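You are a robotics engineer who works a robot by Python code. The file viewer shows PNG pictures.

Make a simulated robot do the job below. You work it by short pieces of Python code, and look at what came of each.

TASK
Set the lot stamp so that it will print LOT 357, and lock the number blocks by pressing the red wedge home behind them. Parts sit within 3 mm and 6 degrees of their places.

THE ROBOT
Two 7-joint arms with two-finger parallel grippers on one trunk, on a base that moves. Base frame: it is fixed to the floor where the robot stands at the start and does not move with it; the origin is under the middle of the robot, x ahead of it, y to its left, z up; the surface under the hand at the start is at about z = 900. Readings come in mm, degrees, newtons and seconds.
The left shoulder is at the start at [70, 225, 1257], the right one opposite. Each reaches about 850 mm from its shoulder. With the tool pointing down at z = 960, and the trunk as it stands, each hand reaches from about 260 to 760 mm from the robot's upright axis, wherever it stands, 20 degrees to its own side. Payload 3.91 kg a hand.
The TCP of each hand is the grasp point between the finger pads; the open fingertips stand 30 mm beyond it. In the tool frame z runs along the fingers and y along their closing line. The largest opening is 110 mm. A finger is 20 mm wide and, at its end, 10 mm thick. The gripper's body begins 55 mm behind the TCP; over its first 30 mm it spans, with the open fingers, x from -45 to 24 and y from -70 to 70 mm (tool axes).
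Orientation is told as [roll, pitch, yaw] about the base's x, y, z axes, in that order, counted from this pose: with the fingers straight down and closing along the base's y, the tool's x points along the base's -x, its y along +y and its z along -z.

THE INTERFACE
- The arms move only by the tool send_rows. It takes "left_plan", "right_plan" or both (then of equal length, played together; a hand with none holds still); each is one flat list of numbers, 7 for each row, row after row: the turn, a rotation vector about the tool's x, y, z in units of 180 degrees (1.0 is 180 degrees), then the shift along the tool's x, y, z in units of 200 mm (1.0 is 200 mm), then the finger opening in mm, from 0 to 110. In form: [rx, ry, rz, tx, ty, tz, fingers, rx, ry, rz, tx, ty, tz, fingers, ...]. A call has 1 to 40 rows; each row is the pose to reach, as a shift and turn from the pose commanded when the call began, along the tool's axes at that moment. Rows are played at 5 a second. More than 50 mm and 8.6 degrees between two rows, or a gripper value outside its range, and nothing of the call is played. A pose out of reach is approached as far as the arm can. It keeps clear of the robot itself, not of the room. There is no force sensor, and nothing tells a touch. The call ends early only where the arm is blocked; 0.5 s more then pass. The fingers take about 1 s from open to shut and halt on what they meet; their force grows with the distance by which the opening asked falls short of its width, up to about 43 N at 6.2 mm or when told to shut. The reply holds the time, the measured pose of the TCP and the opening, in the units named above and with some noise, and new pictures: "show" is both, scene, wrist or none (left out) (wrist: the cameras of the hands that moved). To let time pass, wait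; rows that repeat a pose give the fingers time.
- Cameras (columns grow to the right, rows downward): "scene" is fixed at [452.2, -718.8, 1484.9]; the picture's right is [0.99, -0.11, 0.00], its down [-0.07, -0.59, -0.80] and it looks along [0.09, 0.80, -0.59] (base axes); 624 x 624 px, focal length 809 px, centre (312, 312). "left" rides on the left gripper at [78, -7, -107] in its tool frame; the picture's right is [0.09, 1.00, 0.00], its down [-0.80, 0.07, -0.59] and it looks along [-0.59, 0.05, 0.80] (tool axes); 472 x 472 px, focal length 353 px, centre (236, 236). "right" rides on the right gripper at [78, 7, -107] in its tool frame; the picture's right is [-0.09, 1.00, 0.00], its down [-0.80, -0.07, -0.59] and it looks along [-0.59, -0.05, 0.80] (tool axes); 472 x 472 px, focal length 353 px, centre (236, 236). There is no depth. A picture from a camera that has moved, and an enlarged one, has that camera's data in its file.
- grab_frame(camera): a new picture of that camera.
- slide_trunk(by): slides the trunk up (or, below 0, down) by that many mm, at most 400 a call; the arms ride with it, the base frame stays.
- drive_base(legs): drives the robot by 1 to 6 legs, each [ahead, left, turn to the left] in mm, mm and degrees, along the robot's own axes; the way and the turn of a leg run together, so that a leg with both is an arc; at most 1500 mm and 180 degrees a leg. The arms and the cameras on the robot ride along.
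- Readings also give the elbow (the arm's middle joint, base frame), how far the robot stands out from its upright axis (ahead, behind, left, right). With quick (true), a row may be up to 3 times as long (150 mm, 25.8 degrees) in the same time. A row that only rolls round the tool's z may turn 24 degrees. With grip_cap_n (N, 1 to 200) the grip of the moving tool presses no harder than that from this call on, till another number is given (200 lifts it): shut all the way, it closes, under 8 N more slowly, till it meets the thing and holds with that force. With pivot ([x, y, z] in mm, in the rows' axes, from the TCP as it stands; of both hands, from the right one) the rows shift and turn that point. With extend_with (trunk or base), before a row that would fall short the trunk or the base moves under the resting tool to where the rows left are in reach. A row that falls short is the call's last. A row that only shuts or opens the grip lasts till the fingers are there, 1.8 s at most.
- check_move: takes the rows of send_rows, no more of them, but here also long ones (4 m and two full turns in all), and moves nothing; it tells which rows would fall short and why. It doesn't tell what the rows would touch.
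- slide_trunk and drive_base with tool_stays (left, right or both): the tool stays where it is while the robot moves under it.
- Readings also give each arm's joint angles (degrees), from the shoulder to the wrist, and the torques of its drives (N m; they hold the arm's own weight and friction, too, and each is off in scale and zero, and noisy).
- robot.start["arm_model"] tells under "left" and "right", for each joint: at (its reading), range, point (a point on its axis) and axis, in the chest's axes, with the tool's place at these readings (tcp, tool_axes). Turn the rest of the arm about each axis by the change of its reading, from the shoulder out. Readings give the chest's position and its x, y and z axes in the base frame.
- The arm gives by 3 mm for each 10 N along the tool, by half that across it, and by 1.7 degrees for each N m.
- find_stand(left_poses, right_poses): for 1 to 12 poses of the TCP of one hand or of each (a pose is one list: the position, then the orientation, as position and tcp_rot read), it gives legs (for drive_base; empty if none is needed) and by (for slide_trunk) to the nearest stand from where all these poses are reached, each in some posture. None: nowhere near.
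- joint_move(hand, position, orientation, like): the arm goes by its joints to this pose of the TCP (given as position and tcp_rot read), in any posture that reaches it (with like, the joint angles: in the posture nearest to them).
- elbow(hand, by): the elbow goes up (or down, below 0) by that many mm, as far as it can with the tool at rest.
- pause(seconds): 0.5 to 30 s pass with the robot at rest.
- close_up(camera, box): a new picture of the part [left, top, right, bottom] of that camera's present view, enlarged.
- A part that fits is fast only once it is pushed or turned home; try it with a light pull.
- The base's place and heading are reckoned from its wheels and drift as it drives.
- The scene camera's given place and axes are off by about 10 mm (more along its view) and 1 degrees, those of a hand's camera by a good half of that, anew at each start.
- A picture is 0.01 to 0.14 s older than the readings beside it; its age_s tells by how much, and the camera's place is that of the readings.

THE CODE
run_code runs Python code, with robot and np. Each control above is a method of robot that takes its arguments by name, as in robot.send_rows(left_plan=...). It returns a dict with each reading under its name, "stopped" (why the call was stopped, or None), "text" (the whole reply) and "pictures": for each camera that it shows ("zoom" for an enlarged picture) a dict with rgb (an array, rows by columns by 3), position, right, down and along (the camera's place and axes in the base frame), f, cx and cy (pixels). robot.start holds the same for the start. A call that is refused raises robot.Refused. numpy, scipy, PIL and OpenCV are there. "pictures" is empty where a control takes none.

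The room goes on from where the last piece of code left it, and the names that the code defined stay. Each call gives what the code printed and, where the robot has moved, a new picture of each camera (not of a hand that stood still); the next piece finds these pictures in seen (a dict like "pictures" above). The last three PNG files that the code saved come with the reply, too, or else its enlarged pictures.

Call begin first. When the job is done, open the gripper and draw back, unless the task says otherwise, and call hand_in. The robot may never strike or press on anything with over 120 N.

Request:
begin()

```text
The code runs in /workdir/runs/start0.
t: 0.0
left_position: [300.1, 62.1, 1222.6]
left_tcp_rot: [0.0, -0.1, 0.2]
left_finger_gap: 109.9
left_joint angles: [141.0, 29.9, -90.3, 124.9, -83.6, 50.4, -171.9]
left_joint torques: [9.28, 0.48, 5.29, -5.79, -0.13, 0.04, 0.02]
left_elbow: [241.5, 357.0, 1465.4]
right_position: [464.1, -311.4, 1185.8]
right_tcp_rot: [0.0, 0.1, -0.1]
right_finger_gap: 109.9
right_joint angles: [-18.4, 145.3, 22.8, 103.8, -66.8, 47.5, 135.1]
right_joint torques: [11.8, 5.41, 5.18, -5.66, -0.06, 0.03, -0.01]
right_elbow: [165.5, -386.7, 1490.1]
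trunk travel left (down, up): [-752.0, 188.0]
robot x, y, heading: [2.1, 0.5, -0.1]
stands out: [516.0, 265.0, 416.0, 469.0]
chest position: [4.2, -1.4, 1256.2]
chest axes: [[1.0, 0.0, -0.0033], [0.0, 1.0, 0.0008], [0.0033, -0.0008, 1.0]]
at 0 s; pictures: scene, right, left
```

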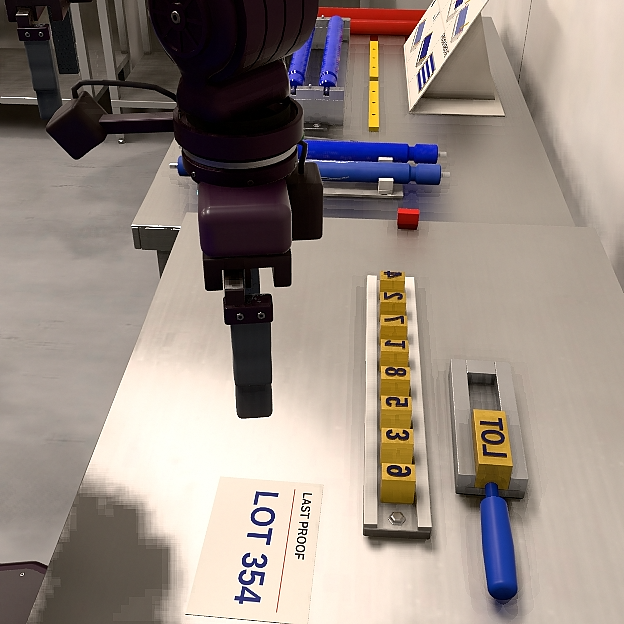

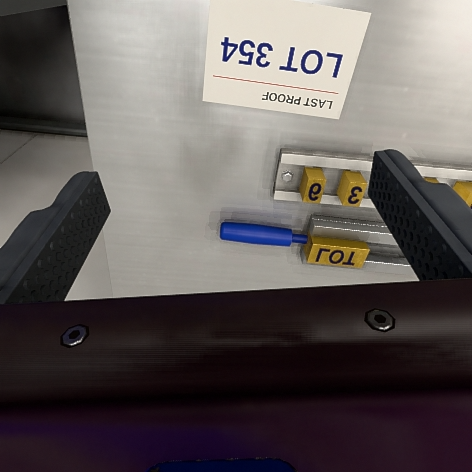

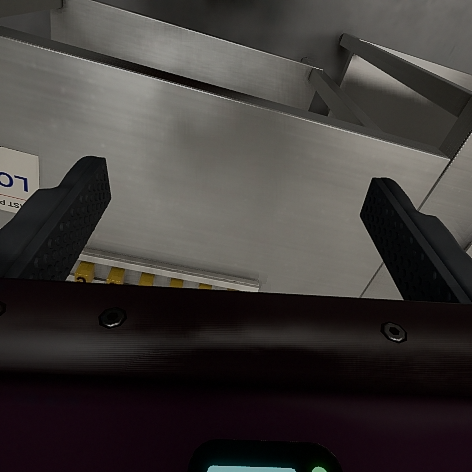

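```python
from PIL import Image
import cv2
print(robot.start.keys())
for k,v in robot.start['pictures'].items():
    print(k,{a:b for a,b in v.items() if a!='rgb'})
print(robot.start['arm_model'])
def sv(p,name):
    Image.fromarray(p['rgb']).save(name)
r=robot.close_up(camera='scene',box=[340,250,560,470]); sv(r['pictures']['zoom'],'a.png')
r=robot.close_up(camera='scene',box=[340,390,560,610]); sv(r['pictures']['zoom'],'b.png')
r=robot.close_up(camera='scene',box=[360,170,460,270]); sv(r['pictures']['zoom'],'c.png')
print({a:b for a,b in r['pictures']['zoom'].items() if a!='rgb'}, r['pictures']['zoom']['rgb'].shape)
```

```text
dict_keys(['stopped', 'text', 't', 'left_position', 'left_tcp_rot', 'left_finger_gap', 'left_joint angles', 'left_joint torques', 'left_elbow', 'right_position', 'right_tcp_rot', 'right_finger_gap', 'right_joint angles', 'right_joint torques', 'right_elbow', 'trunk travel left (down, up)', 'robot x, y, heading', 'stands out', 'chest position', 'chest axes', 'pictures', 'arm_model'])
scene {'position': array([ 452.2, -718.8, 1484.9]), 'right': array([ 0.9939, -0.1102,  0.    ]), 'down': array([-0.0655, -0.5908, -0.8042]), 'along': array([ 0.0886,  0.7993, -0.5944]), 'f': 809.2, 'cx': 312.0, 'cy': 312.0, 'age_s': 0.044}
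right {'position': array([ 386.3, -305.7, 1292.5]), 'right': array([8.800e-02, 9.961e-01, 9.000e-04]), 'down': array([ 0.8012, -0.0713,  0.5942]), 'along': array([ 0.5919, -0.0516, -0.8044]), 'f': 352.7, 'cx': 236.0, 'cy': 236.0, 'age_s': 0.041}
left {'position': array([ 221.5,   55.9, 1329.7]), 'right': array([-8.950e-02,  9.959e-01,  4.000e-04]), 'down': array([0.8004, 0.0716, 0.5952]), 'along': array([ 0.5927,  0.0536, -0.8036]), 'f': 352.7, 'cx': 236.0, 'cy': 236.0, 'age_s': 0.045}
{'left': {'at': [141.03, 29.91, -90.32, 124.91, -83.62, 50.36, -171.94], 'range': [[-66.0, 170.0], [-23.0, 147.0], [-147.0, 147.0], [2.0, 144.0], [-84.0, 84.0], [-115.0, 115.0], [-172.0, 172.0]], 'point': [[65.9, 156.0, 0.3], [65.9, 226.0, 0.2], [114.8, 270.9, 61.0], [235.1, 358.4, 210.5], [233.1, 72.7, 206.1], [290.7, 64.7, 158.6], [291.0, 64.7, 103.6]], 'axis': [[0.0, -1.0, 0.0008], [-0.7795, 0.0005, 0.6264], [-0.5429, -0.4992, -0.6753], [0.7778, 0.0044, -0.6285], [-0.6265, 0.0865, -0.7746], [0.1372, 0.9905, -0.0003], [-0.0071, 0.0013, 1.0]], 'slides': [False, False, False, False, False, False, False], 'tcp': [292.0, 64.5, -31.3], 'tool_axes': [[-1.0, -0.003, -0.0071], [-0.003, 1.0, -0.0013], [0.0071, -0.0013, -1.0]]}, 'right': {'at': [-18.37, 145.33, 22.84, 103.76, -66.78, 47.54, 135.09], 'range': [[-66.0, 170.0], [-23.0, 147.0], [-147.0, 147.0], [2.0, 144.0], [-84.0, 84.0], [-115.0, 115.0], [-172.0, 172.0]], 'point': [[65.9, -154.0, 0.5], [65.9, -224.0, 0.6], [89.0, -275.2, 70.9], [161.8, -388.2, 233.5], [415.3, -270.8, 173.7], [454.8, -309.9, 123.4], [455.1, -309.9, 68.4]], 'axis': [[0.0, -1.0, 0.0008], [-0.95, 0.0002, 0.3121], [0.2567, -0.5683, 0.7817], [-0.2052, 0.7584, 0.6187], [0.474, -0.4761, 0.7407], [0.706, 0.7082, 0.0034], [0.0055, -0.0007, -1.0]], 'slides': [False, False, False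, False, False, False, False], 'tcp': [455.8, -310.0, -66.6], 'tool_axes': [[-1.0, 0.0, -0.0055], [0.0, 1.0, -0.0007], [0.0055, -0.0007, -1.0]]}}
{'position': array([ 452.2, -718.8, 1484.9]), 'right': array([ 0.9939, -0.1102,  0.    ]), 'down': array([-0.0655, -0.5908, -0.8042]), 'along': array([ 0.0886,  0.7993, -0.5944]), 'f': 5049.3, 'cx': -299.5, 'cy': 886.1, 'age_s': 0.044} (624, 624, 3)
at 0 s; pictures: a.png, b.png, c.png
```

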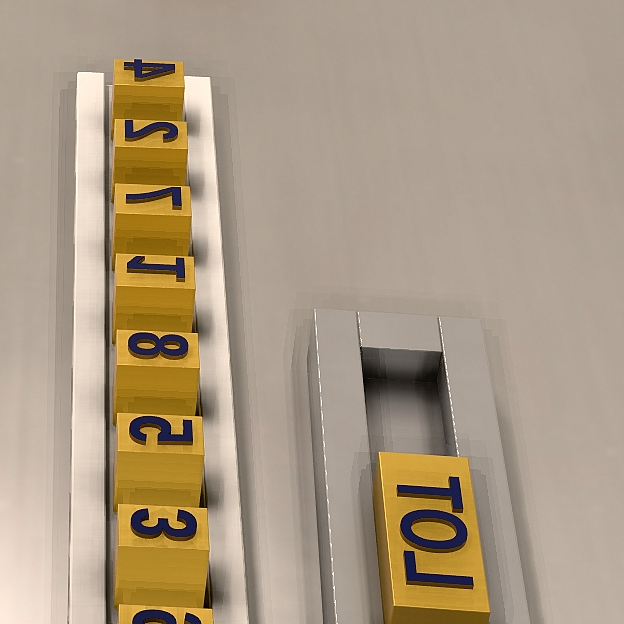

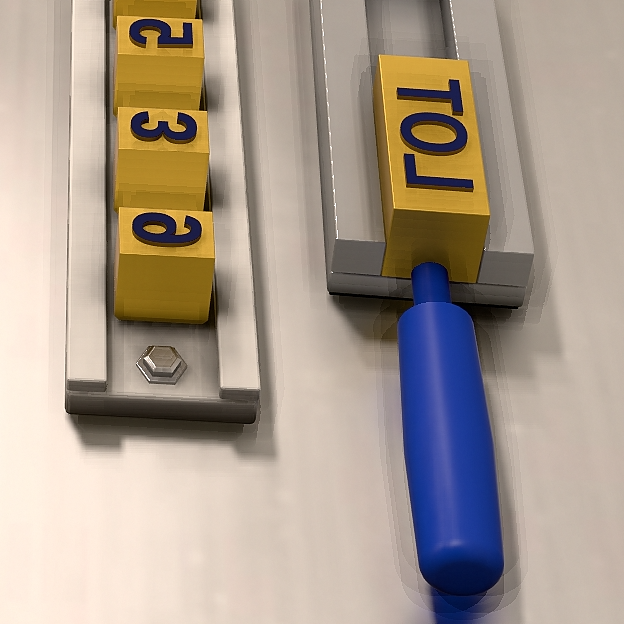

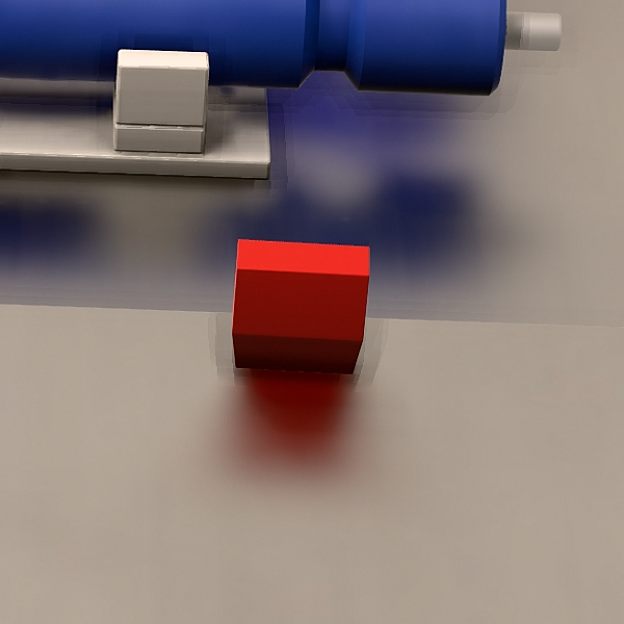

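```python
from scipy.spatial.transform import Rotation as Rot
R0=np.diag([-1.,1.,-1.])
def Rof(rpy): return Rot.from_euler('xyz',rpy,degrees=True).as_matrix()@R0
def rpyof(R): return Rot.from_matrix(R@R0.T).as_euler('xyz',degrees=True)
def ray(p,u,v):
    d=np.array(p['along'])+np.array(p['right'])*(u-p['cx'])/p['f']+np.array(p['down'])*(v-p['cy'])/p['f']
    return np.array(p['position']),d/np.linalg.norm(d)
def onz(p,u,v,z):
    o,d=ray(p,u,v); return o+d*(z-o[2])/d[2]
def proj(p,X):
    q=np.array(X,float)-np.array(p['position']); z=q@np.array(p['along'])
    return np.stack([p['cx']+p['f']*(q@np.array(p['right']))/z,p['cy']+p['f']*(q@np.array(p['down']))/z],-1)
def tri(obs):
    A=np.zeros((3,3));b=np.zeros(3)
    for p,u,v in obs:
        o,d=ray(p,u,v);M=np.eye(3)-np.outer(d,d);A+=M;b+=M@o
    X=np.linalg.solve(A,b)
    return X,[np.round(proj(p,X)-[u,v],1) for p,u,v in obs]
np.set_printoptions(precision=2,suppress=True)
S=robot.start['pictures']['scene'];Rr=robot.start['pictures']['right']
print('card corner',tri([(S,323,485),(Rr,339,119)]))
print('card corner',tri([(S,220,478),(Rr,370,14)]))
print('bolt',tri([(S,397,517),(Rr,287,176)]))
print('6',tri([(S,399,471),(Rr,314,191)]))
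print('3',tri([(S,398,436),(Rr,355,195)]))
print('O',tri([(S,493,437),(Rr,337,257)]))
for n,(u,v) in dict(n4=(393,274),n2=(393,296),n7=(394,319),n1=(395,344),n8=(395,372),n5=(396,402),n3=(398,436),n6=(399,471),O=(493,437)).items(): print(n,onz(S,u,v,935))
print('wedge',onz(S,407,229,900),'slot end',onz(S,482,374,920))
print(robot.start['text'])
```

```text
card corner (array([ 521.99, -203.46,  898.82]), [array([ 2.3, -1.7]), array([-0.9, -2.3])])
card corner (array([ 424.96, -180.76,  894.33]), [array([ 2.2, -0.9]), array([-0.5, -2.7])])
bolt (array([ 579.39, -262.86,  916.  ]), [array([ 1.3, -1.2]), array([-0.6, -1.3])])
6 (array([ 584.58, -236.66,  946.32]), [array([ 1.5, -1.5]), array([-0.8, -1.5])])
3 (array([ 593.65, -190.81,  944.38]), [array([ 2.2, -2.5]), array([-1.3, -2.5])])
O (array([ 679.75, -205.15,  948.51]), [array([ 2., -3.]), array([-1.4, -2.4])])
n4 [641.05  87.34 935.  ]
n2 [632.22  41.6  935.  ]
n7 [624.8   -2.78 935.  ]
n1 [617.25 -47.34 935.  ]
n8 [608.32 -93.09 935.  ]
n5 [ 600.55 -138.1   935.  ]
n3 [ 593.34 -184.67  935.  ]
n6 [ 585.64 -228.14  935.  ]
O [ 682.37 -195.87  935.  ]
wedge [694.43 248.92 900.  ] slot end [703.97 -89.43 920.  ]
t: 0.0
left_position: [300.1, 62.1, 1222.6]
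left_tcp_rot: [0.0, -0.1, 0.2]
left_finger_gap: 109.9
left_joint angles: [141.0, 29.9, -90.3, 124.9, -83.6, 50.4, -171.9]
left_joint torques: [9.28, 0.48, 5.29, -5.79, -0.13, 0.04, 0.02]
left_elbow: [241.5, 357.0, 1465.4]
right_position: [464.1, -311.4, 1185.8]
right_tcp_rot: [0.0, 0.1, -0.1]
right_finger_gap: 109.9
right_joint angles: [-18.4, 145.3, 22.8, 103.8, -66.8, 47.5, 135.1]
right_joint torques: [11.8, 5.41, 5.18, -5.66, -0.06, 0.03, -0.01]
right_elbow: [165.5, -386.7, 1490.1]
trunk travel left (down, up): [-752.0, 188.0]
robot x, y, heading: [2.1, 0.5, -0.1]
stands out: [516.0, 265.0, 416.0, 469.0]
chest position: [4.2, -1.4, 1256.2]
chest axes: [[1.0, 0.0, -0.0033], [0.0, 1.0, 0.0008], [0.0033, -0.0008, 1.0]]
at 0 s; pictures: none, as the robot has not moved
```

```python
print([onz(S,*q,900) for q in [(30,624),(185,215),(595,230)]])
last={k:v for k,v in robot.start.items()}
gap={'left':110.,'right':110.}
def upd(r):
    for k,v in r.items():
        if k!='pictures': last[k]=v
    return r
def pose(h): return np.array(last[h+'_position'],float),Rof(last[h+'_tcp_rot'])
def rows_to(h,wps,step=40.,astep=7.,g0=None):
    p0,Rm=pose(h); rows=[]; pp,Rp=p0,Rm; g=gap[h] if g0 is None else g0
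    for w in wps:
        p=np.array(w[0],float); R=Rof(w[1]) if np.array(w[1]).shape==(3,) else np.array(w[1])
        gg=w[2] if len(w)>2 and w[2] is not None else g
        st=w[3] if len(w)>3 else step
        rv=Rot.from_matrix(Rp.T@R).as_rotvec()
        n=int(max(1,np.ceil(np.linalg.norm(p-pp)/st),np.ceil(np.degrees(np.linalg.norm(rv))/astep)))
        for i in range(1,n+1):
            s=i/n; pi=pp+(p-pp)*s; Ri=Rp@Rot.from_rotvec(rv*s).as_matrix()
            rows.append(list(Rot.from_matrix(Rm.T@Ri).as_rotvec()/np.pi)+list(Rm.T@(pi-p0)/200)+[gg])
        pp,Rp,g=p,R,gg
    return rows,g
def rep(h,r=None):
    print(h,'t',last['t'],'pos',last[h+'_position'],'rot',last[h+'_tcp_rot'],'gap',last[h+'_finger_gap'],'stop',last.get('stopped'))
    print('   q',last[h+'_joint angles'],'tau',last[h+'_joint torques'])
def go(h,wps,step=40.,astep=7.,show='none',**kw):
    rows,g=rows_to(h,wps,step,astep)
    r=upd(robot.send_rows(**{h+'_plan':[float(x) for row in rows for x in row]},show=show,**kw)); gap[h]=g
    rep(h); return r
def chk(h,wps):
    rows,g=rows_to(h,wps,step=1000,astep=90)
    r=robot.check_move(**{h+'_plan':[float(x) for row in rows for x in row]}); print(r['text']); return r
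chk('right',[([560,-200,1120],[0,0,-10]),([600,-140,1000],[0,0,-10]),([700,-120,950],[0,0,-10]),([630,0,950],[0,0,-10]),([690,250,930],[0,0,-10])]);
print(robot.find_stand(right_poses=[[600,-180,950,0,0,-10],[700,-120,950,0,0,-10],[630,0,950,0,0,-10],[600,-180,950,0,0,80],[700,-120,950,0,0,80],[630,0,950,0,0,80]])['text'])
```

```text
[array([ 269.18, -324.39,  900.  ]), array([382.27, 323.47, 900.  ]), array([957.19, 217.01, 900.  ])]
right hand would fall short: row 1, 2, 3, 4, 5 (row 1: joint 2, 5 at its end (1 is at the shoulder); short by 33.0 mm and 2.0 degrees; no clear posture reaches the last pose from here; it does with the base 212.0 mm ahead and 212.0 to the left; with extend_with the robot looks for a place from which the rows are in reach)
legs: [[75.0, 75.0, 0.0], [0.0, 0.0, 15.0]]
by: 0.0
at 0 s; pictures: scene
```

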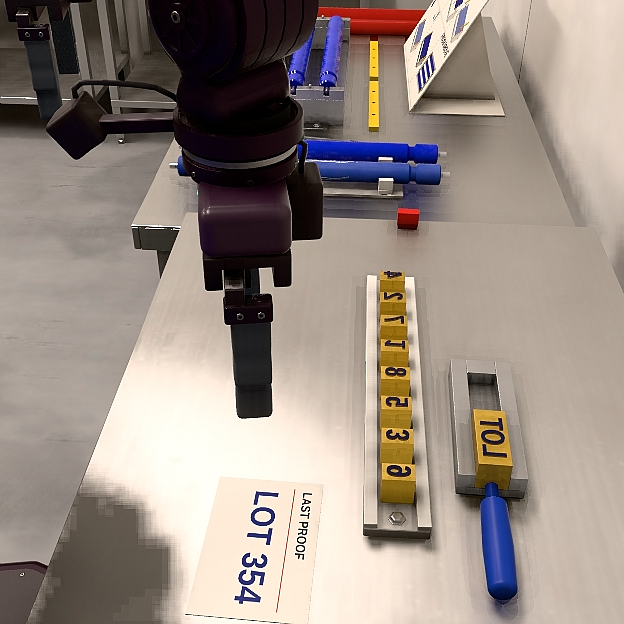

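```python
from scipy.optimize import least_squares
AM=robot.start['arm_model']
def fk(h,q,cp=None,ca=None):
    m=AM[h]; cp=np.array(last['chest position']) if cp is None else cp; ca=np.array(last['chest axes']).T if ca is None else ca
    R=np.eye(3);t=np.zeros(3);pts=[]
    for i in range(7):
        a=np.array(m['axis'][i]);a/=np.linalg.norm(a);p=np.array(m['point'][i])
        pts.append(R@p+t)
        Ri=Rot.from_rotvec(a*np.radians(q[i]-m['at'][i])).as_matrix()
        t=R@(p-Ri@p)+t;R=R@Ri
    P=R@np.array(m['tcp'])+t; Rt=R@np.array(m['tool_axes']).T
    return cp+ca@P,ca@Rt,cp+(ca@np.array(pts).T).T
for h in('left','right'):
    P,R,pts=fk(h,last[h+'_joint angles']);print(P,rpyof(R),pts[3])
lo=np.array(AM['right']['range'])[:,0];hi=np.array(AM['right']['range'])[:,1]
def ik(h,p,rpy,q0,cp=None,ca=None,w=0.3):
    Rg=Rof(rpy)
    def f(q):
        P,R,_=fk(h,q,cp,ca)
        return np.r_[P-p,np.degrees(Rot.from_matrix(Rg.T@R).as_rotvec())*3,w*((q-(lo+hi)/2)/((hi-lo)/2))**3]
    s=least_squares(f,np.clip(q0,lo+.1,hi-.1),bounds=(lo,hi),max_nfev=60)
    return s.x,np.linalg.norm(s.fun[:6])
import time
rng=np.random.default_rng(0)
t0=time.time()
for h in('right','left'):
  for p,yaw in[([650,-130,960],80),([650,-130,960],-100)]:
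    for k in range(5):
        q,e=ik(h,np.array(p),[0,0,yaw],lo+(hi-lo)*rng.random(7))
        if e<1: print(h,p,yaw,q.round(),'margin',np.minimum(q-lo,hi-q).min().round(),'elbow',fk(h,q)[2][3].round())
print(time.time()-t0)
print([onz(S,48,567,z) for z in (100,200,300,400)])
```

```text
[ 295.92   62.97 1223.96] [-0.05 -0.16  0.18] [ 240.11  356.78 1466.14]
[ 459.51 -311.66 1187.3 ] [-0.02 -0.06 -0.04] [ 166.87 -389.93 1488.71]
right [650, -130, 960] 80 [  86.  -13. -127.    2.  -84.   35.   28.] margin 0.0 elbow [ 358. -144. 1224.]
right [650, -130, 960] 80 [  48.   -6.  -11.   57.   16. -106.  -84.] margin 9.0 elbow [ 305. -189. 1073.]
right [650, -130, 960] -100 [  92.   -1. -117.   26.  -79.   25. -141.] margin 5.0 elbow [ 370. -202. 1257.]
right [650, -130, 960] -100 [  94.   -0. -124.   31.  -75.   31. -136.] margin 9.0 elbow [ 370. -208. 1268.]
right [650, -130, 960] -100 [  74.   -1.  -13.   15.  -84.  -78. -172.] margin 0.0 elbow [ 364. -218. 1192.]
right [650, -130, 960] -100 [ 91. -17. 115.  24.  81.  23.   2.] margin 3.0 elbow [ 362. -155. 1254.]
1.4015271663665771
[array([ 33.54, 341.45, 100.  ]), array([ 63.77, 264.89, 200.  ]), array([ 94.  , 188.33, 300.  ]), array([124.23, 111.78, 400.  ])]
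at 0 s; pictures: none, as the robot has not moved
```

```python
chk('left',[([280,100,1200],[0,20,0])]);
chk('left',[([260,200,1150],[0,25,0])]);
chk('left',[([300,62,1222],[0,20,0])]);
for k in range(10):
    q,e=ik('left',np.array([260,250,1100]),[0,20,0],lo+(hi-lo)*rng.random(7))
    if e<1: print(q.round(),'margin',np.minimum(q-lo,hi-q).min().round(),'elbow',fk('left',q)[2][3].round())
r=robot.close_up(camera='left',box=[0,0,472,236]); 
im=r['pictures']['zoom']['rgb']; Image.fromarray((255*(im/255.)**0.6).astype(np.uint8)).save('a.png')
```

```text
every row is in reach
left hand would fall short: row 1 (row 1: joint 1, 7 at its end (1 is at the shoulder); short by 88.0 mm and 14.0 degrees; another posture of the arm reaches the last pose; with extend_with the robot looks for a place from which the rows are in reach)
every row is in reach
[-14. 132.  27. 140. -69.  49. 158.] margin 4.0 elbow [ 137.  441. 1455.]
[-14. 132.  27. 140. -69.  49. 158.] margin 4.0 elbow [ 137.  441. 1455.]
at 0 s; pictures: scene, a.png
```

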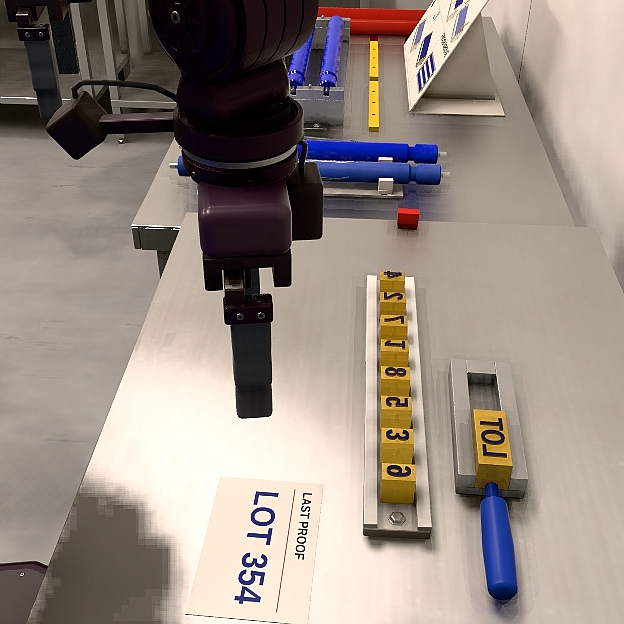

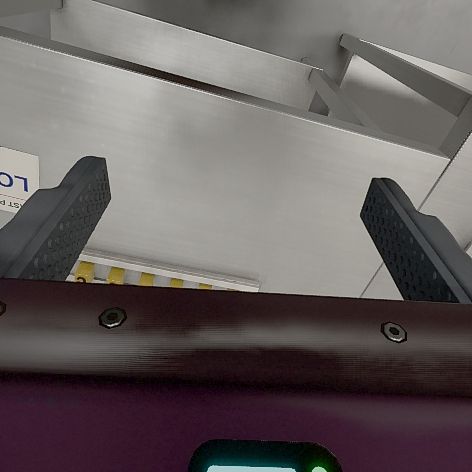

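```python
r=go('left',[([280,100,1200],[0,20,0])],show='wrist')
L1=r['pictures']['left']; print({a:b for a,b in L1.items() if a!='rgb'})
Image.fromarray((255*(L1['rgb']/255.)**0.6).astype(np.uint8)).resize((944,944),Image.LANCZOS).save('a.png')
```

```text
left t 1.6 pos [279.6, 100.6, 1201.4] rot [0.0, 20.1, -0.1] gap 109.9 stop None
   q [162.0, 29.4, -125.5, 127.5, -52.0, 71.0, -172.0] tau [8.6, 0.02, 4.35, -5.62, -0.11, 0.4, 0.02]
{'position': array([ 244. ,   93.4, 1326.6]), 'right': array([-0.08,  1.  ,  0.03]), 'down': array([0.96, 0.07, 0.28]), 'along': array([ 0.28,  0.05, -0.96]), 'f': 352.7, 'cx': 236.0, 'cy': 236.0, 'age_s': 0.045}
at 2 s; pictures: scene, left, a.png
```

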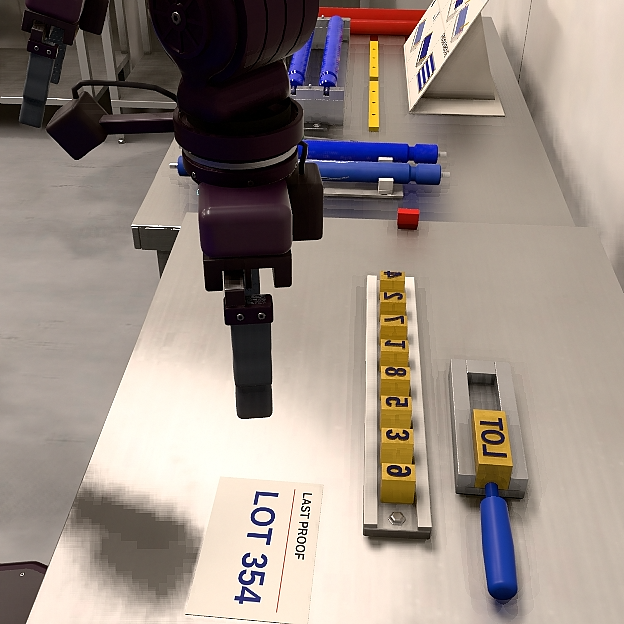

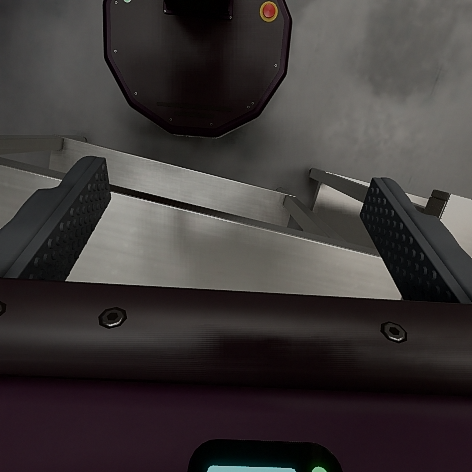

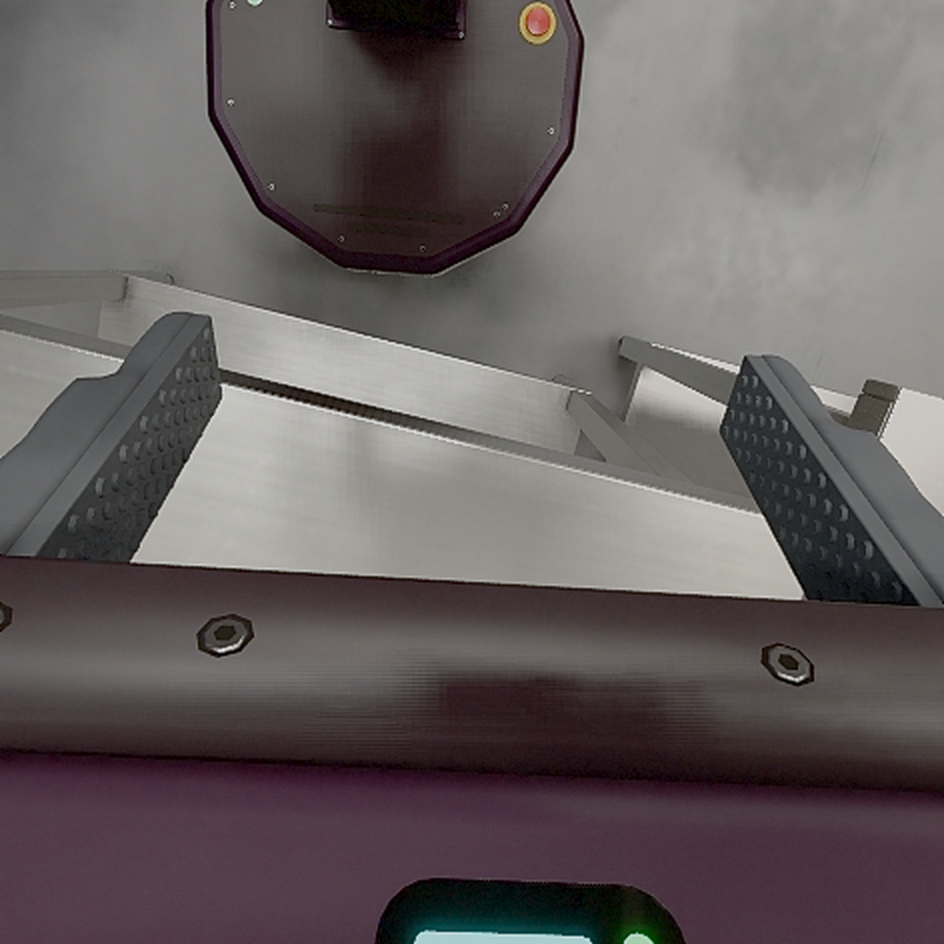

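```python
L0=robot.start['pictures']['left']
for z in (100,150,200,250,300):
    print(z,'shelf',onz(L1,64,138,z),onz(L1,285,195,z),onz(L0,309,66,z),'base',onz(L1,195,136,z),onz(L1,292,22,z),onz(L1,104,22,z))
print('top edge',onz(L1,115,194,900),onz(L1,375,255,900),onz(L0,0,36,900),onz(L0,449,158,900))
```

```text
100 shelf [ 306.15 -436.82  100.  ] [436.33 318.59 100.  ] [433.95 309.89 100.  ] base [263.33  -6.63 100.  ] [-100.6   273.57  100.  ] [ -47.45 -299.75  100.  ]
150 shelf [ 303.61 -415.2   150.  ] [428.49 309.41 150.  ] [425.31 299.56 150.  ] base [262.54  -2.55 150.  ] [-86.55 266.23 150.  ] [ -35.57 -283.73  150.  ]
200 shelf [ 301.08 -393.59  200.  ] [420.65 300.23 200.  ] [416.68 289.23 200.  ] base [261.75   1.52 200.  ] [-72.5  258.88 200.  ] [ -23.69 -267.7   200.  ]
250 shelf [ 298.55 -371.98  250.  ] [412.81 291.05 250.  ] [408.04 278.9  250.  ] base [260.97   5.6  250.  ] [-58.46 251.54 250.  ] [ -11.81 -251.68  250.  ]
300 shelf [ 296.01 -350.36  300.  ] [404.97 281.87 300.  ] [399.4  268.58 300.  ] base [260.18   9.68 300.  ] [-44.41 244.19 300.  ] [   0.07 -235.65  300.  ]
top edge [326.1  -33.77 900.  ] [379.42 298.28 900.  ] [ 296.31 -190.08  900.  ] [387.7  349.66 900.  ]
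at 2 s; pictures: none, as the robot has not moved
```

```python
def rodr(a,t):
    K=np.array([[0,-a[2],a[1]],[a[2],0,-a[0]],[-a[1],a[0],0]]);return np.eye(3)+np.sin(t)*K+(1-np.cos(t))*K@K
PM={h:dict(a=[np.array(a)/np.linalg.norm(a) for a in AM[h]['axis']],p=np.array(AM[h]['point']),at=np.array(AM[h]['at']),tcp=np.array(AM[h]['tcp']),T=np.array(AM[h]['tool_axes']).T) for h in AM}
def fkj(h,q):
    m=PM[h];R=np.eye(3);t=np.zeros(3);A=np.zeros((7,3));Pp=np.zeros((7,3))
    for i in range(7):
        A[i]=R@m['a'][i];Pp[i]=R@m['p'][i]+t
        Ri=rodr(m['a'][i],np.radians(q[i]-m['at'][i]));t=R@(m['p'][i]-Ri@m['p'][i])+t;R=R@Ri
    P=R@m['tcp']+t
    return P,R@m['T'],np.vstack([np.cross(A,P-Pp).T*np.pi/180,A.T*3]),Pp
def ik2(h,p,Rg,q0,cp,ca,it=60):
    p=ca.T@(np.array(p)-cp);Rg=ca.T@Rg;q=np.array(q0,float)
    for k in range(it):
        P,R,J,Pp=fkj(h,q)
        e=np.r_[p-P,np.degrees(Rot.from_matrix(Rg@R.T).as_rotvec())*3]
        Ji=J.T@np.linalg.inv(J@J.T+0.05*np.eye(6))
        g=np.exp(-(q-lo)/12)-np.exp(-(hi-q)/12)
        dq=Ji@e+(np.eye(7)-Ji@J)@(g*15)
        dq*=min(1,20/np.abs(dq).max())
        q=np.clip(q+dq,lo,hi)
        if np.abs(dq).max()<0.15:break
    return q,np.linalg.norm(e),np.minimum(q-lo,hi-q).min(),cp+ca@Pp[3]
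U=np.array([np.cos(np.radians(-10)),np.sin(np.radians(-10)),0]);V=np.array([-U[1],U[0],0]);Z=np.array([0,0,1.])
T=[(618,-84,950),(616,106,950),(710,0,950),(710,0,1060),(640,366,930),(618,-84,1060)]
seeds=[[90,20,-110,60,-60,30,-130],[60,30,-60,70,-40,-30,-130],[40,20,-10,70,10,-90,80],[60,60,-60,70,-60,20,-100]]
res=[];t0=time.time()
for v0 in (100,170):
  for hd in (10,25,40):
    for dz in (0,80,160):
      cp=U*60+V*v0+Z*(1256+dz);ca=Rot.from_euler('z',hd,degrees=True).as_matrix()
      for yaw in(-100,80):
        best=None
        for s in seeds[:3]:
            q=np.array(s,float)
            if yaw==80: q[6]=(q[6]+360)%360-180
            ms=[]
            for t in T:
                q,e,m,el=ik2('right',U*t[0]+V*t[1]+Z*t[2],Rof([0,0,yaw]),q,cp,ca,25);ms.append(m if e<2 else -e)
                if t==T[2]: qq=q.copy()
            if best is None or min(ms)>min(best[0]):best=(ms,qq)
        res.append((min(best[0]),v0,hd,dz,yaw,np.round(best[0]),best[1].round()))
res.sort(key=lambda x:-x[0])
for x in res[:16]:print(x)
print(time.time()-t0)
```

```text
(np.float64(18.48380597247875), 170, 40, 160, -100, array([31., 33., 34., 18., 20., 26.]), array([  58.,   89., -101.,   78.,  -48.,    8., -138.]))
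(np.float64(18.166783894143066), 170, 40, 160, 80, array([29., 34., 36., 18., 20., 26.]), array([  58.,   89., -101.,   78.,  -48.,    8.,   42.]))
(np.float64(12.983768663560653), 170, 25, 160, -100, array([30., 26., 28., 13., 24., 13.]), array([  74.,   66., -109.,   69.,  -56.,    6., -140.]))
(np.float64(12.915011666283988), 170, 25, 160, 80, array([34., 26., 28., 13., 24., 13.]), array([  73.,   66., -109.,   69.,  -56.,    5.,   40.]))
(np.float64(12.846753989654601), 100, 40, 160, -100, array([44., 21., 27., 15., 13., 31.]), array([  32.,   82.,  -64.,   78.,  -57.,   -0., -136.]))
(np.float64(12.45571611295729), 100, 40, 160, 80, array([33., 29., 32., 12., 22., 24.]), array([  65.,   82., -103.,   79.,  -52.,    4.,   48.]))
(np.float64(11.419594136636746), 170, 40, 80, 80, array([29., 20., 23., 17., 11., 18.]), array([ 59.,  98., -88.,  87., -61.,   6.,  40.]))
(np.float64(11.15523415737026), 170, 40, 80, -100, array([27., 20., 23., 19., 11., 17.]), array([  54.,   98.,  -84.,   87.,  -61.,    6., -139.]))
(np.float64(5.465218409464271), 170, 10, 80, -100, array([11., 18., 20., 13.,  7.,  5.]), array([  91.,   45., -120.,   65.,  -64.,   13., -137.]))
(np.float64(5.398600129421695), 170, 10, 80, 80, array([18., 20., 21., 12.,  7.,  5.]), array([  91.,   44., -121.,   65.,  -63.,   13.,   43.]))
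(np.float64(3.8737338950530855), 170, 40, 0, -100, array([18., 25., 32., 18.,  4.,  8.]), array([   7.,  115.,  -46.,   96.,  -50.,   21., -128.]))
(np.float64(3.7947888470055773), 170, 40, 0, 80, array([18., 25., 32., 19.,  4.,  8.]), array([  7., 115., -46.,  96., -51.,  21.,  51.]))
(np.float64(2.1019592705396377), 170, 10, 160, -100, array([19., 19., 25.,  8.,  7.,  2.]), array([ 26.,   7.,  14.,  63.,  15., -90.,  79.]))
(np.float64(2.0405774203911875), 170, 10, 160, 80, array([19., 19., 25.,  8.,  7.,  2.]), array([  26.,    7.,   14.,   63.,   15.,  -90., -101.]))
(np.float64(1.2860137273968775), 170, 25, 80, -100, array([26.,  9., 15.,  3., 22.,  1.]), array([  80.,   74., -101.,   77.,  -69.,    2., -141.]))
(np.float64(1.1886411496806346), 170, 25, 80, 80, array([25.,  9., 14.,  2., 22.,  1.]), array([ 78.,  74., -99.,  77., -70.,   1.,  39.]))
3.3315718173980713
at 2 s; pictures: none, as the robot has not moved
```

```python
r=upd(robot.slide_trunk(by=150)); print(r['stopped'])
tg=U*50+V*170; print(tg)
r=upd(robot.drive_base(legs=[[float(tg[0]-2),float(tg[1]),0],[0,0,40]])); print(r['text'])
```

```text
None
[ 78.76 158.73   0.  ]
t: 7.6
left_position: [224.3, 416.6, 1350.4]
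left_tcp_rot: [-0.1, 20.1, 40.8]
left_finger_gap: 109.9
left_joint angles: [162.4, 29.3, -125.6, 127.6, -51.5, 71.3, -171.6]
left_joint torques: [8.52, -0.27, 4.39, -5.71, -0.06, 0.45, 0.03]
left_elbow: [-29.5, 535.8, 1659.3]
right_position: [634.7, 225.0, 1335.8]
right_tcp_rot: [0.1, 0.1, 40.9]
right_finger_gap: 109.9
right_joint angles: [-18.4, 145.3, 22.9, 103.6, -67.1, 47.7, 134.9]
right_joint torques: [12.39, 5.17, 5.2, -5.21, -0.04, -0.03, -0.02]
right_elbow: [461.7, -28.1, 1636.3]
trunk travel left (down, up): [-901.0, 39.0]
robot x, y, heading: [77.0, 160.7, 40.5]
stands out: [517.0, 265.0, 431.0, 470.0]
chest position: [82.4, 161.6, 1404.5]
chest axes: [[0.7573, 0.6531, -0.0033], [-0.6531, 0.7573, 0.0012], [0.0033, 0.0012, 1.0]]
at 8 s; pictures: scene, right, left
```

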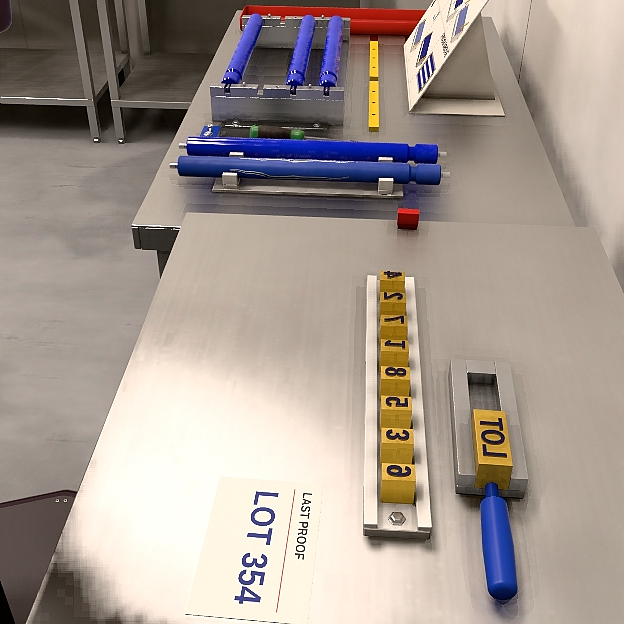

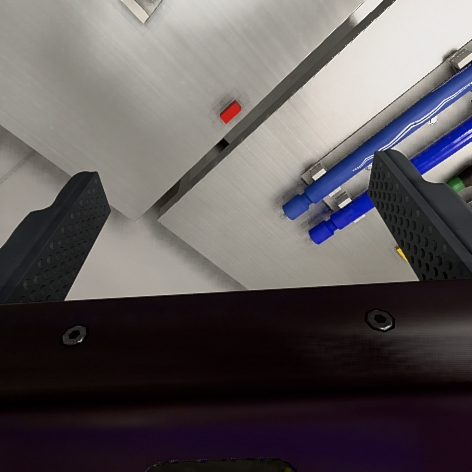

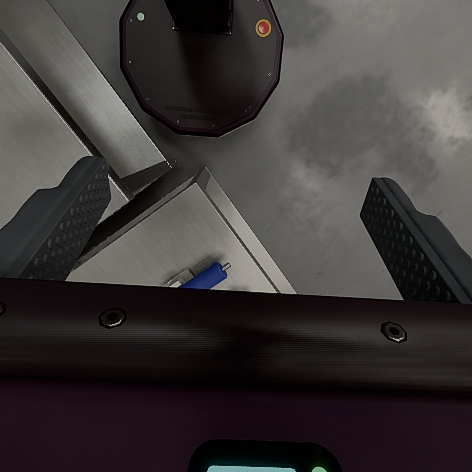

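```python
def P(u,v,z): return U*u+V*v+Z*z
def uvz(X): X=np.array(X); return np.stack([X@U,X@V,X@Z],-1)
def chest(): return np.array(last['chest position']),np.array(last['chest axes']).T
cp,ca=chest()
q,e,m,el=ik2('right',P(620,20,1100),Rof([0,15,-10]),[30,100,-64,85,-57,0,130],cp,ca);print(q,e,m,el)
r=upd(robot.joint_move(hand='right',position=[float(x) for x in P(620,20,1100)],orientation=[0,15,-10],like=[float(x) for x in q]));rep('right')
pics={}
def snap(name,cam='right',box=None,save=True):
    r=robot.grab_frame(camera=cam) if box is None else robot.close_up(camera=cam,box=[int(b) for b in box])
    p=r['pictures'][cam if box is None else 'zoom']
    p['tcp']=(np.array(r['right_position']),Rof(r['right_tcp_rot'])) if 'right_position' in r else pose('right')
    pics[name]=p
    if save: Image.fromarray(p['rgb']).save(name+'.png')
    return p
p=snap('v1',box=[0,0,472,472]);print(p['rgb'].shape)
print(robot.close_up(camera='right',box=[100,60,372,332])['text'])
```

```text
[  9.54 116.82 -47.75 103.5  -57.96  30.2  143.45] 0.0419871518420768 26.04243222859248 [ 452.52 -177.73 1526.72]
right t 10.8 pos [613.9, -88.2, 1100.1] rot [-0.2, 15.0, -10.0] gap 109.9 stop None
   q [8.9, 117.6, -47.7, 104.4, -56.8, 30.2, 144.2] tau [5.01, 14.77, 4.98, -2.27, -0.41, 0.27, -0.05]
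(472, 472, 3)
1.74 times; it has an f, cx and cy of its own
at 11 s; pictures: scene, right, v1.png
```

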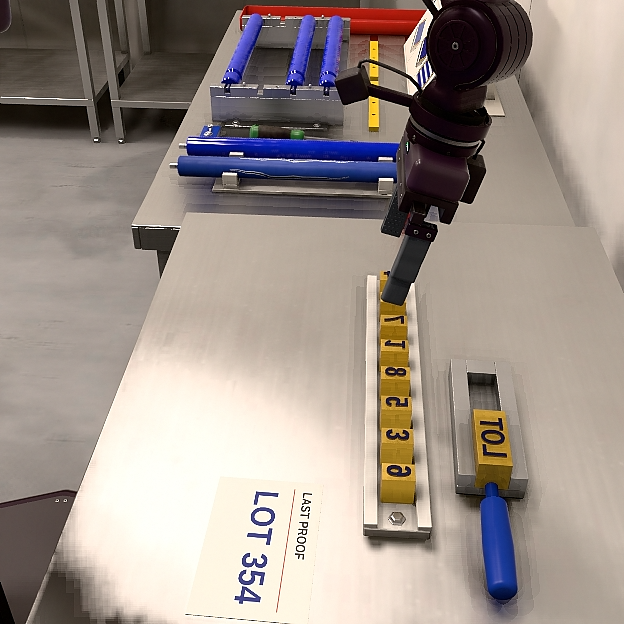

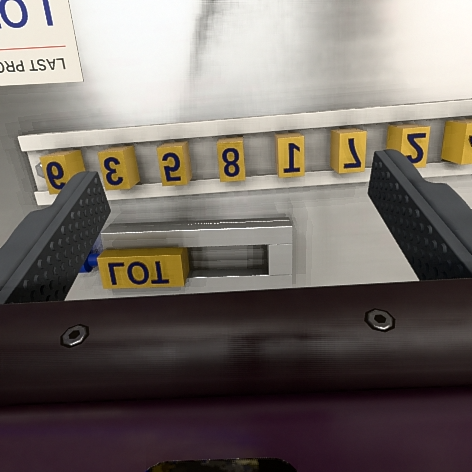

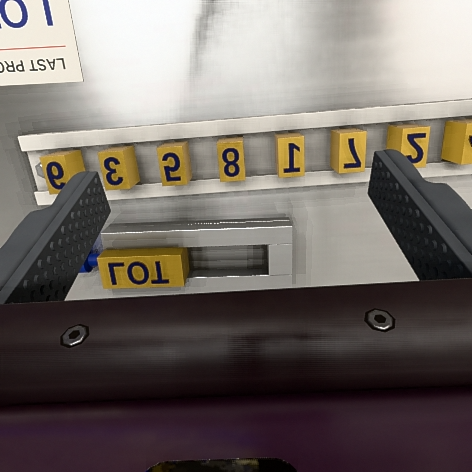

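```python
a=snap('v1a',box=[80,110,240,270],save=False);b=snap('v1b',box=[220,100,380,260],save=False);c=snap('v1c',box=[90,140,310,360],save=False)
Image.fromarray(np.hstack([a['rgb'][::-1],b['rgb'][::-1]])).save('a.png')
Image.fromarray(c['rgb'][::-1]).resize((944,944),Image.LANCZOS).save('b.png')
print({k:v for k,v in a.items() if k!='rgb'})
```

```text
{'position': array([ 568. ,  -73.6, 1222.9]), 'right': array([ 0.25,  0.97, -0.03]), 'down': array([ 0.9 , -0.23,  0.37]), 'along': array([ 0.35, -0.12, -0.93]), 'f': 1040.4, 'cx': 460.2, 'cy': 371.7, 'age_s': 0.051, 'tcp': (array([ 613.9,  -88.2, 1100.1]), array([[-0.95,  0.17, -0.26],
       [ 0.17,  0.98,  0.04],
       [ 0.26, -0.  , -0.97]]))}
at 11 s; pictures: a.png, b.png
```

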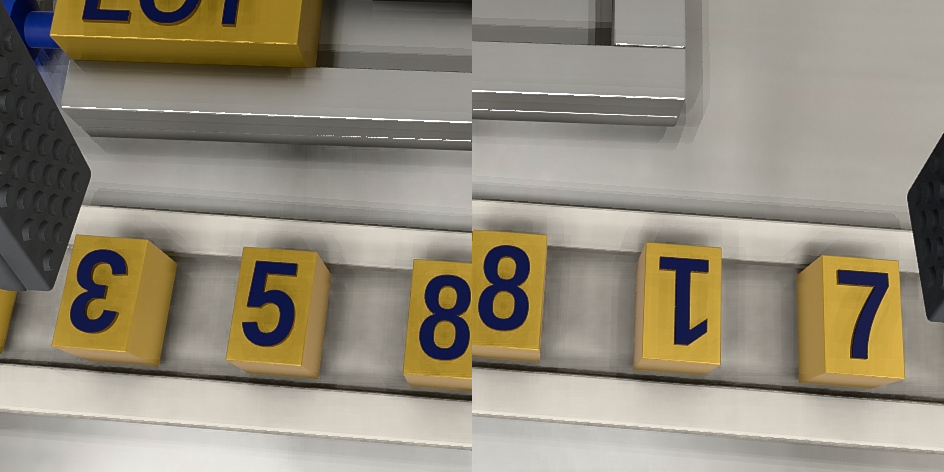

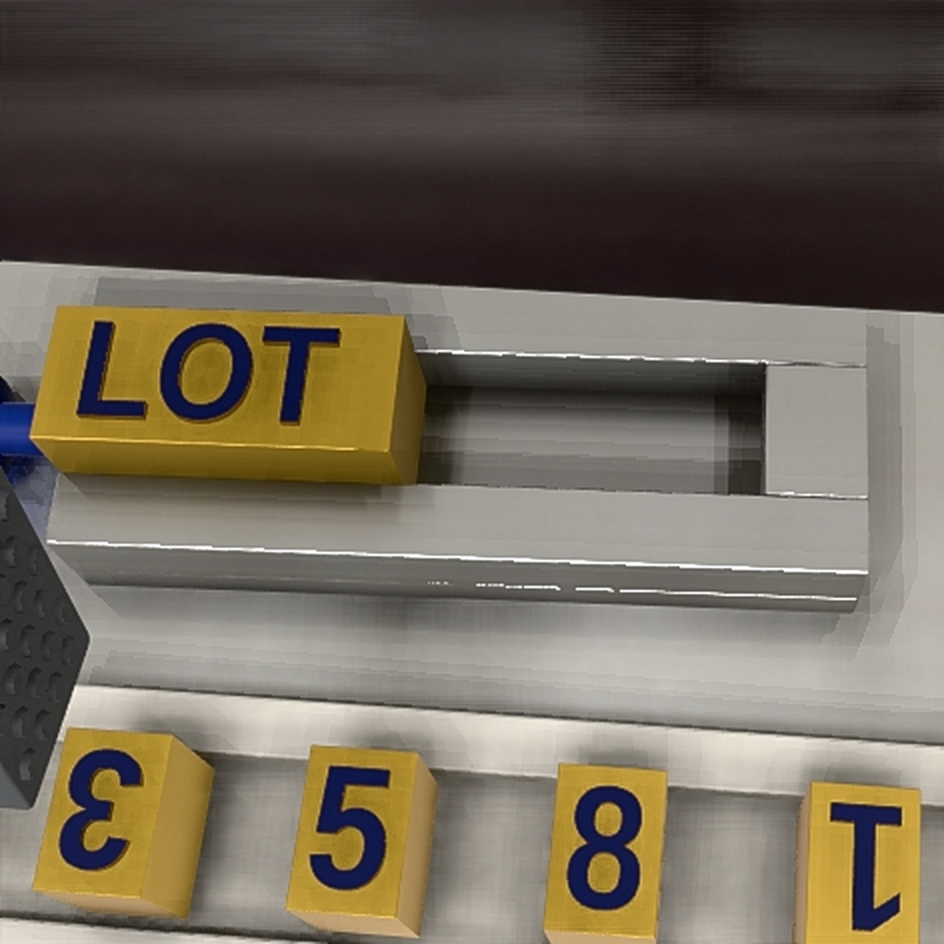

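```python
def avgpose(n=3):
    ps=[];rs=[]
    for i in range(n):
        r=upd(robot.pause(seconds=0.5));ps.append(r['right_position']);rs.append(Rof(r['right_tcp_rot']))
    return np.mean(ps,0),Rot.from_matrix(rs).mean().as_matrix(),np.std(ps,0)
def hires(name,rows=3):
    can=np.zeros((472*rows,1888,3),np.uint8);ps=[]
    for j in range(rows):
        for i in range(4):
            r=robot.close_up(camera='right',box=[118*i,118*j,118*i+118,118*j+118]);z=r['pictures']['zoom']
            can[472*j:472*j+472,472*i:472*i+472]=z['rgb'];ps.append(z)
    p,R,sd=avgpose()
    d=dict(rgb=can,f=ps[0]['f'],cx=ps[0]['cx']-.5,cy=ps[0]['cy']-.5,tcp=(p,R))
    for k in('position','right','down','along'): d[k]=np.mean([z[k] for z in ps],0)
    pics[name]=d;print(name,p,rpyof(R),'sd',sd,np.std([z['position'] for z in ps],0),r.keys() if name=='h1' else '')
    return d
h=hires('h1');print(h['f'],h['cx'],h['cy'])
p,R=h['tcp'];print(R.T@(h['position']-p),R.T@h['right'],R.T@h['down'],R.T@h['along'])
Image.fromarray(h['rgb']).save('a.png')
```

```text
h1 [ 614.1   -88.23 1100.  ] [ -0.2   15.07 -10.  ] sd [0.08 0.05 0.  ] [0. 0. 0.] dict_keys(['stopped', 'text', '4.00 times; it has an f, cx and cy of its own', 'pictures'])
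1410.7 943.5 943.5
[  78.24    6.04 -106.24] [-0.09  1.   -0.  ] [-0.8  -0.07 -0.6 ] [-0.6  -0.05  0.8 ]
at 12 s; pictures: scene, a.png
```

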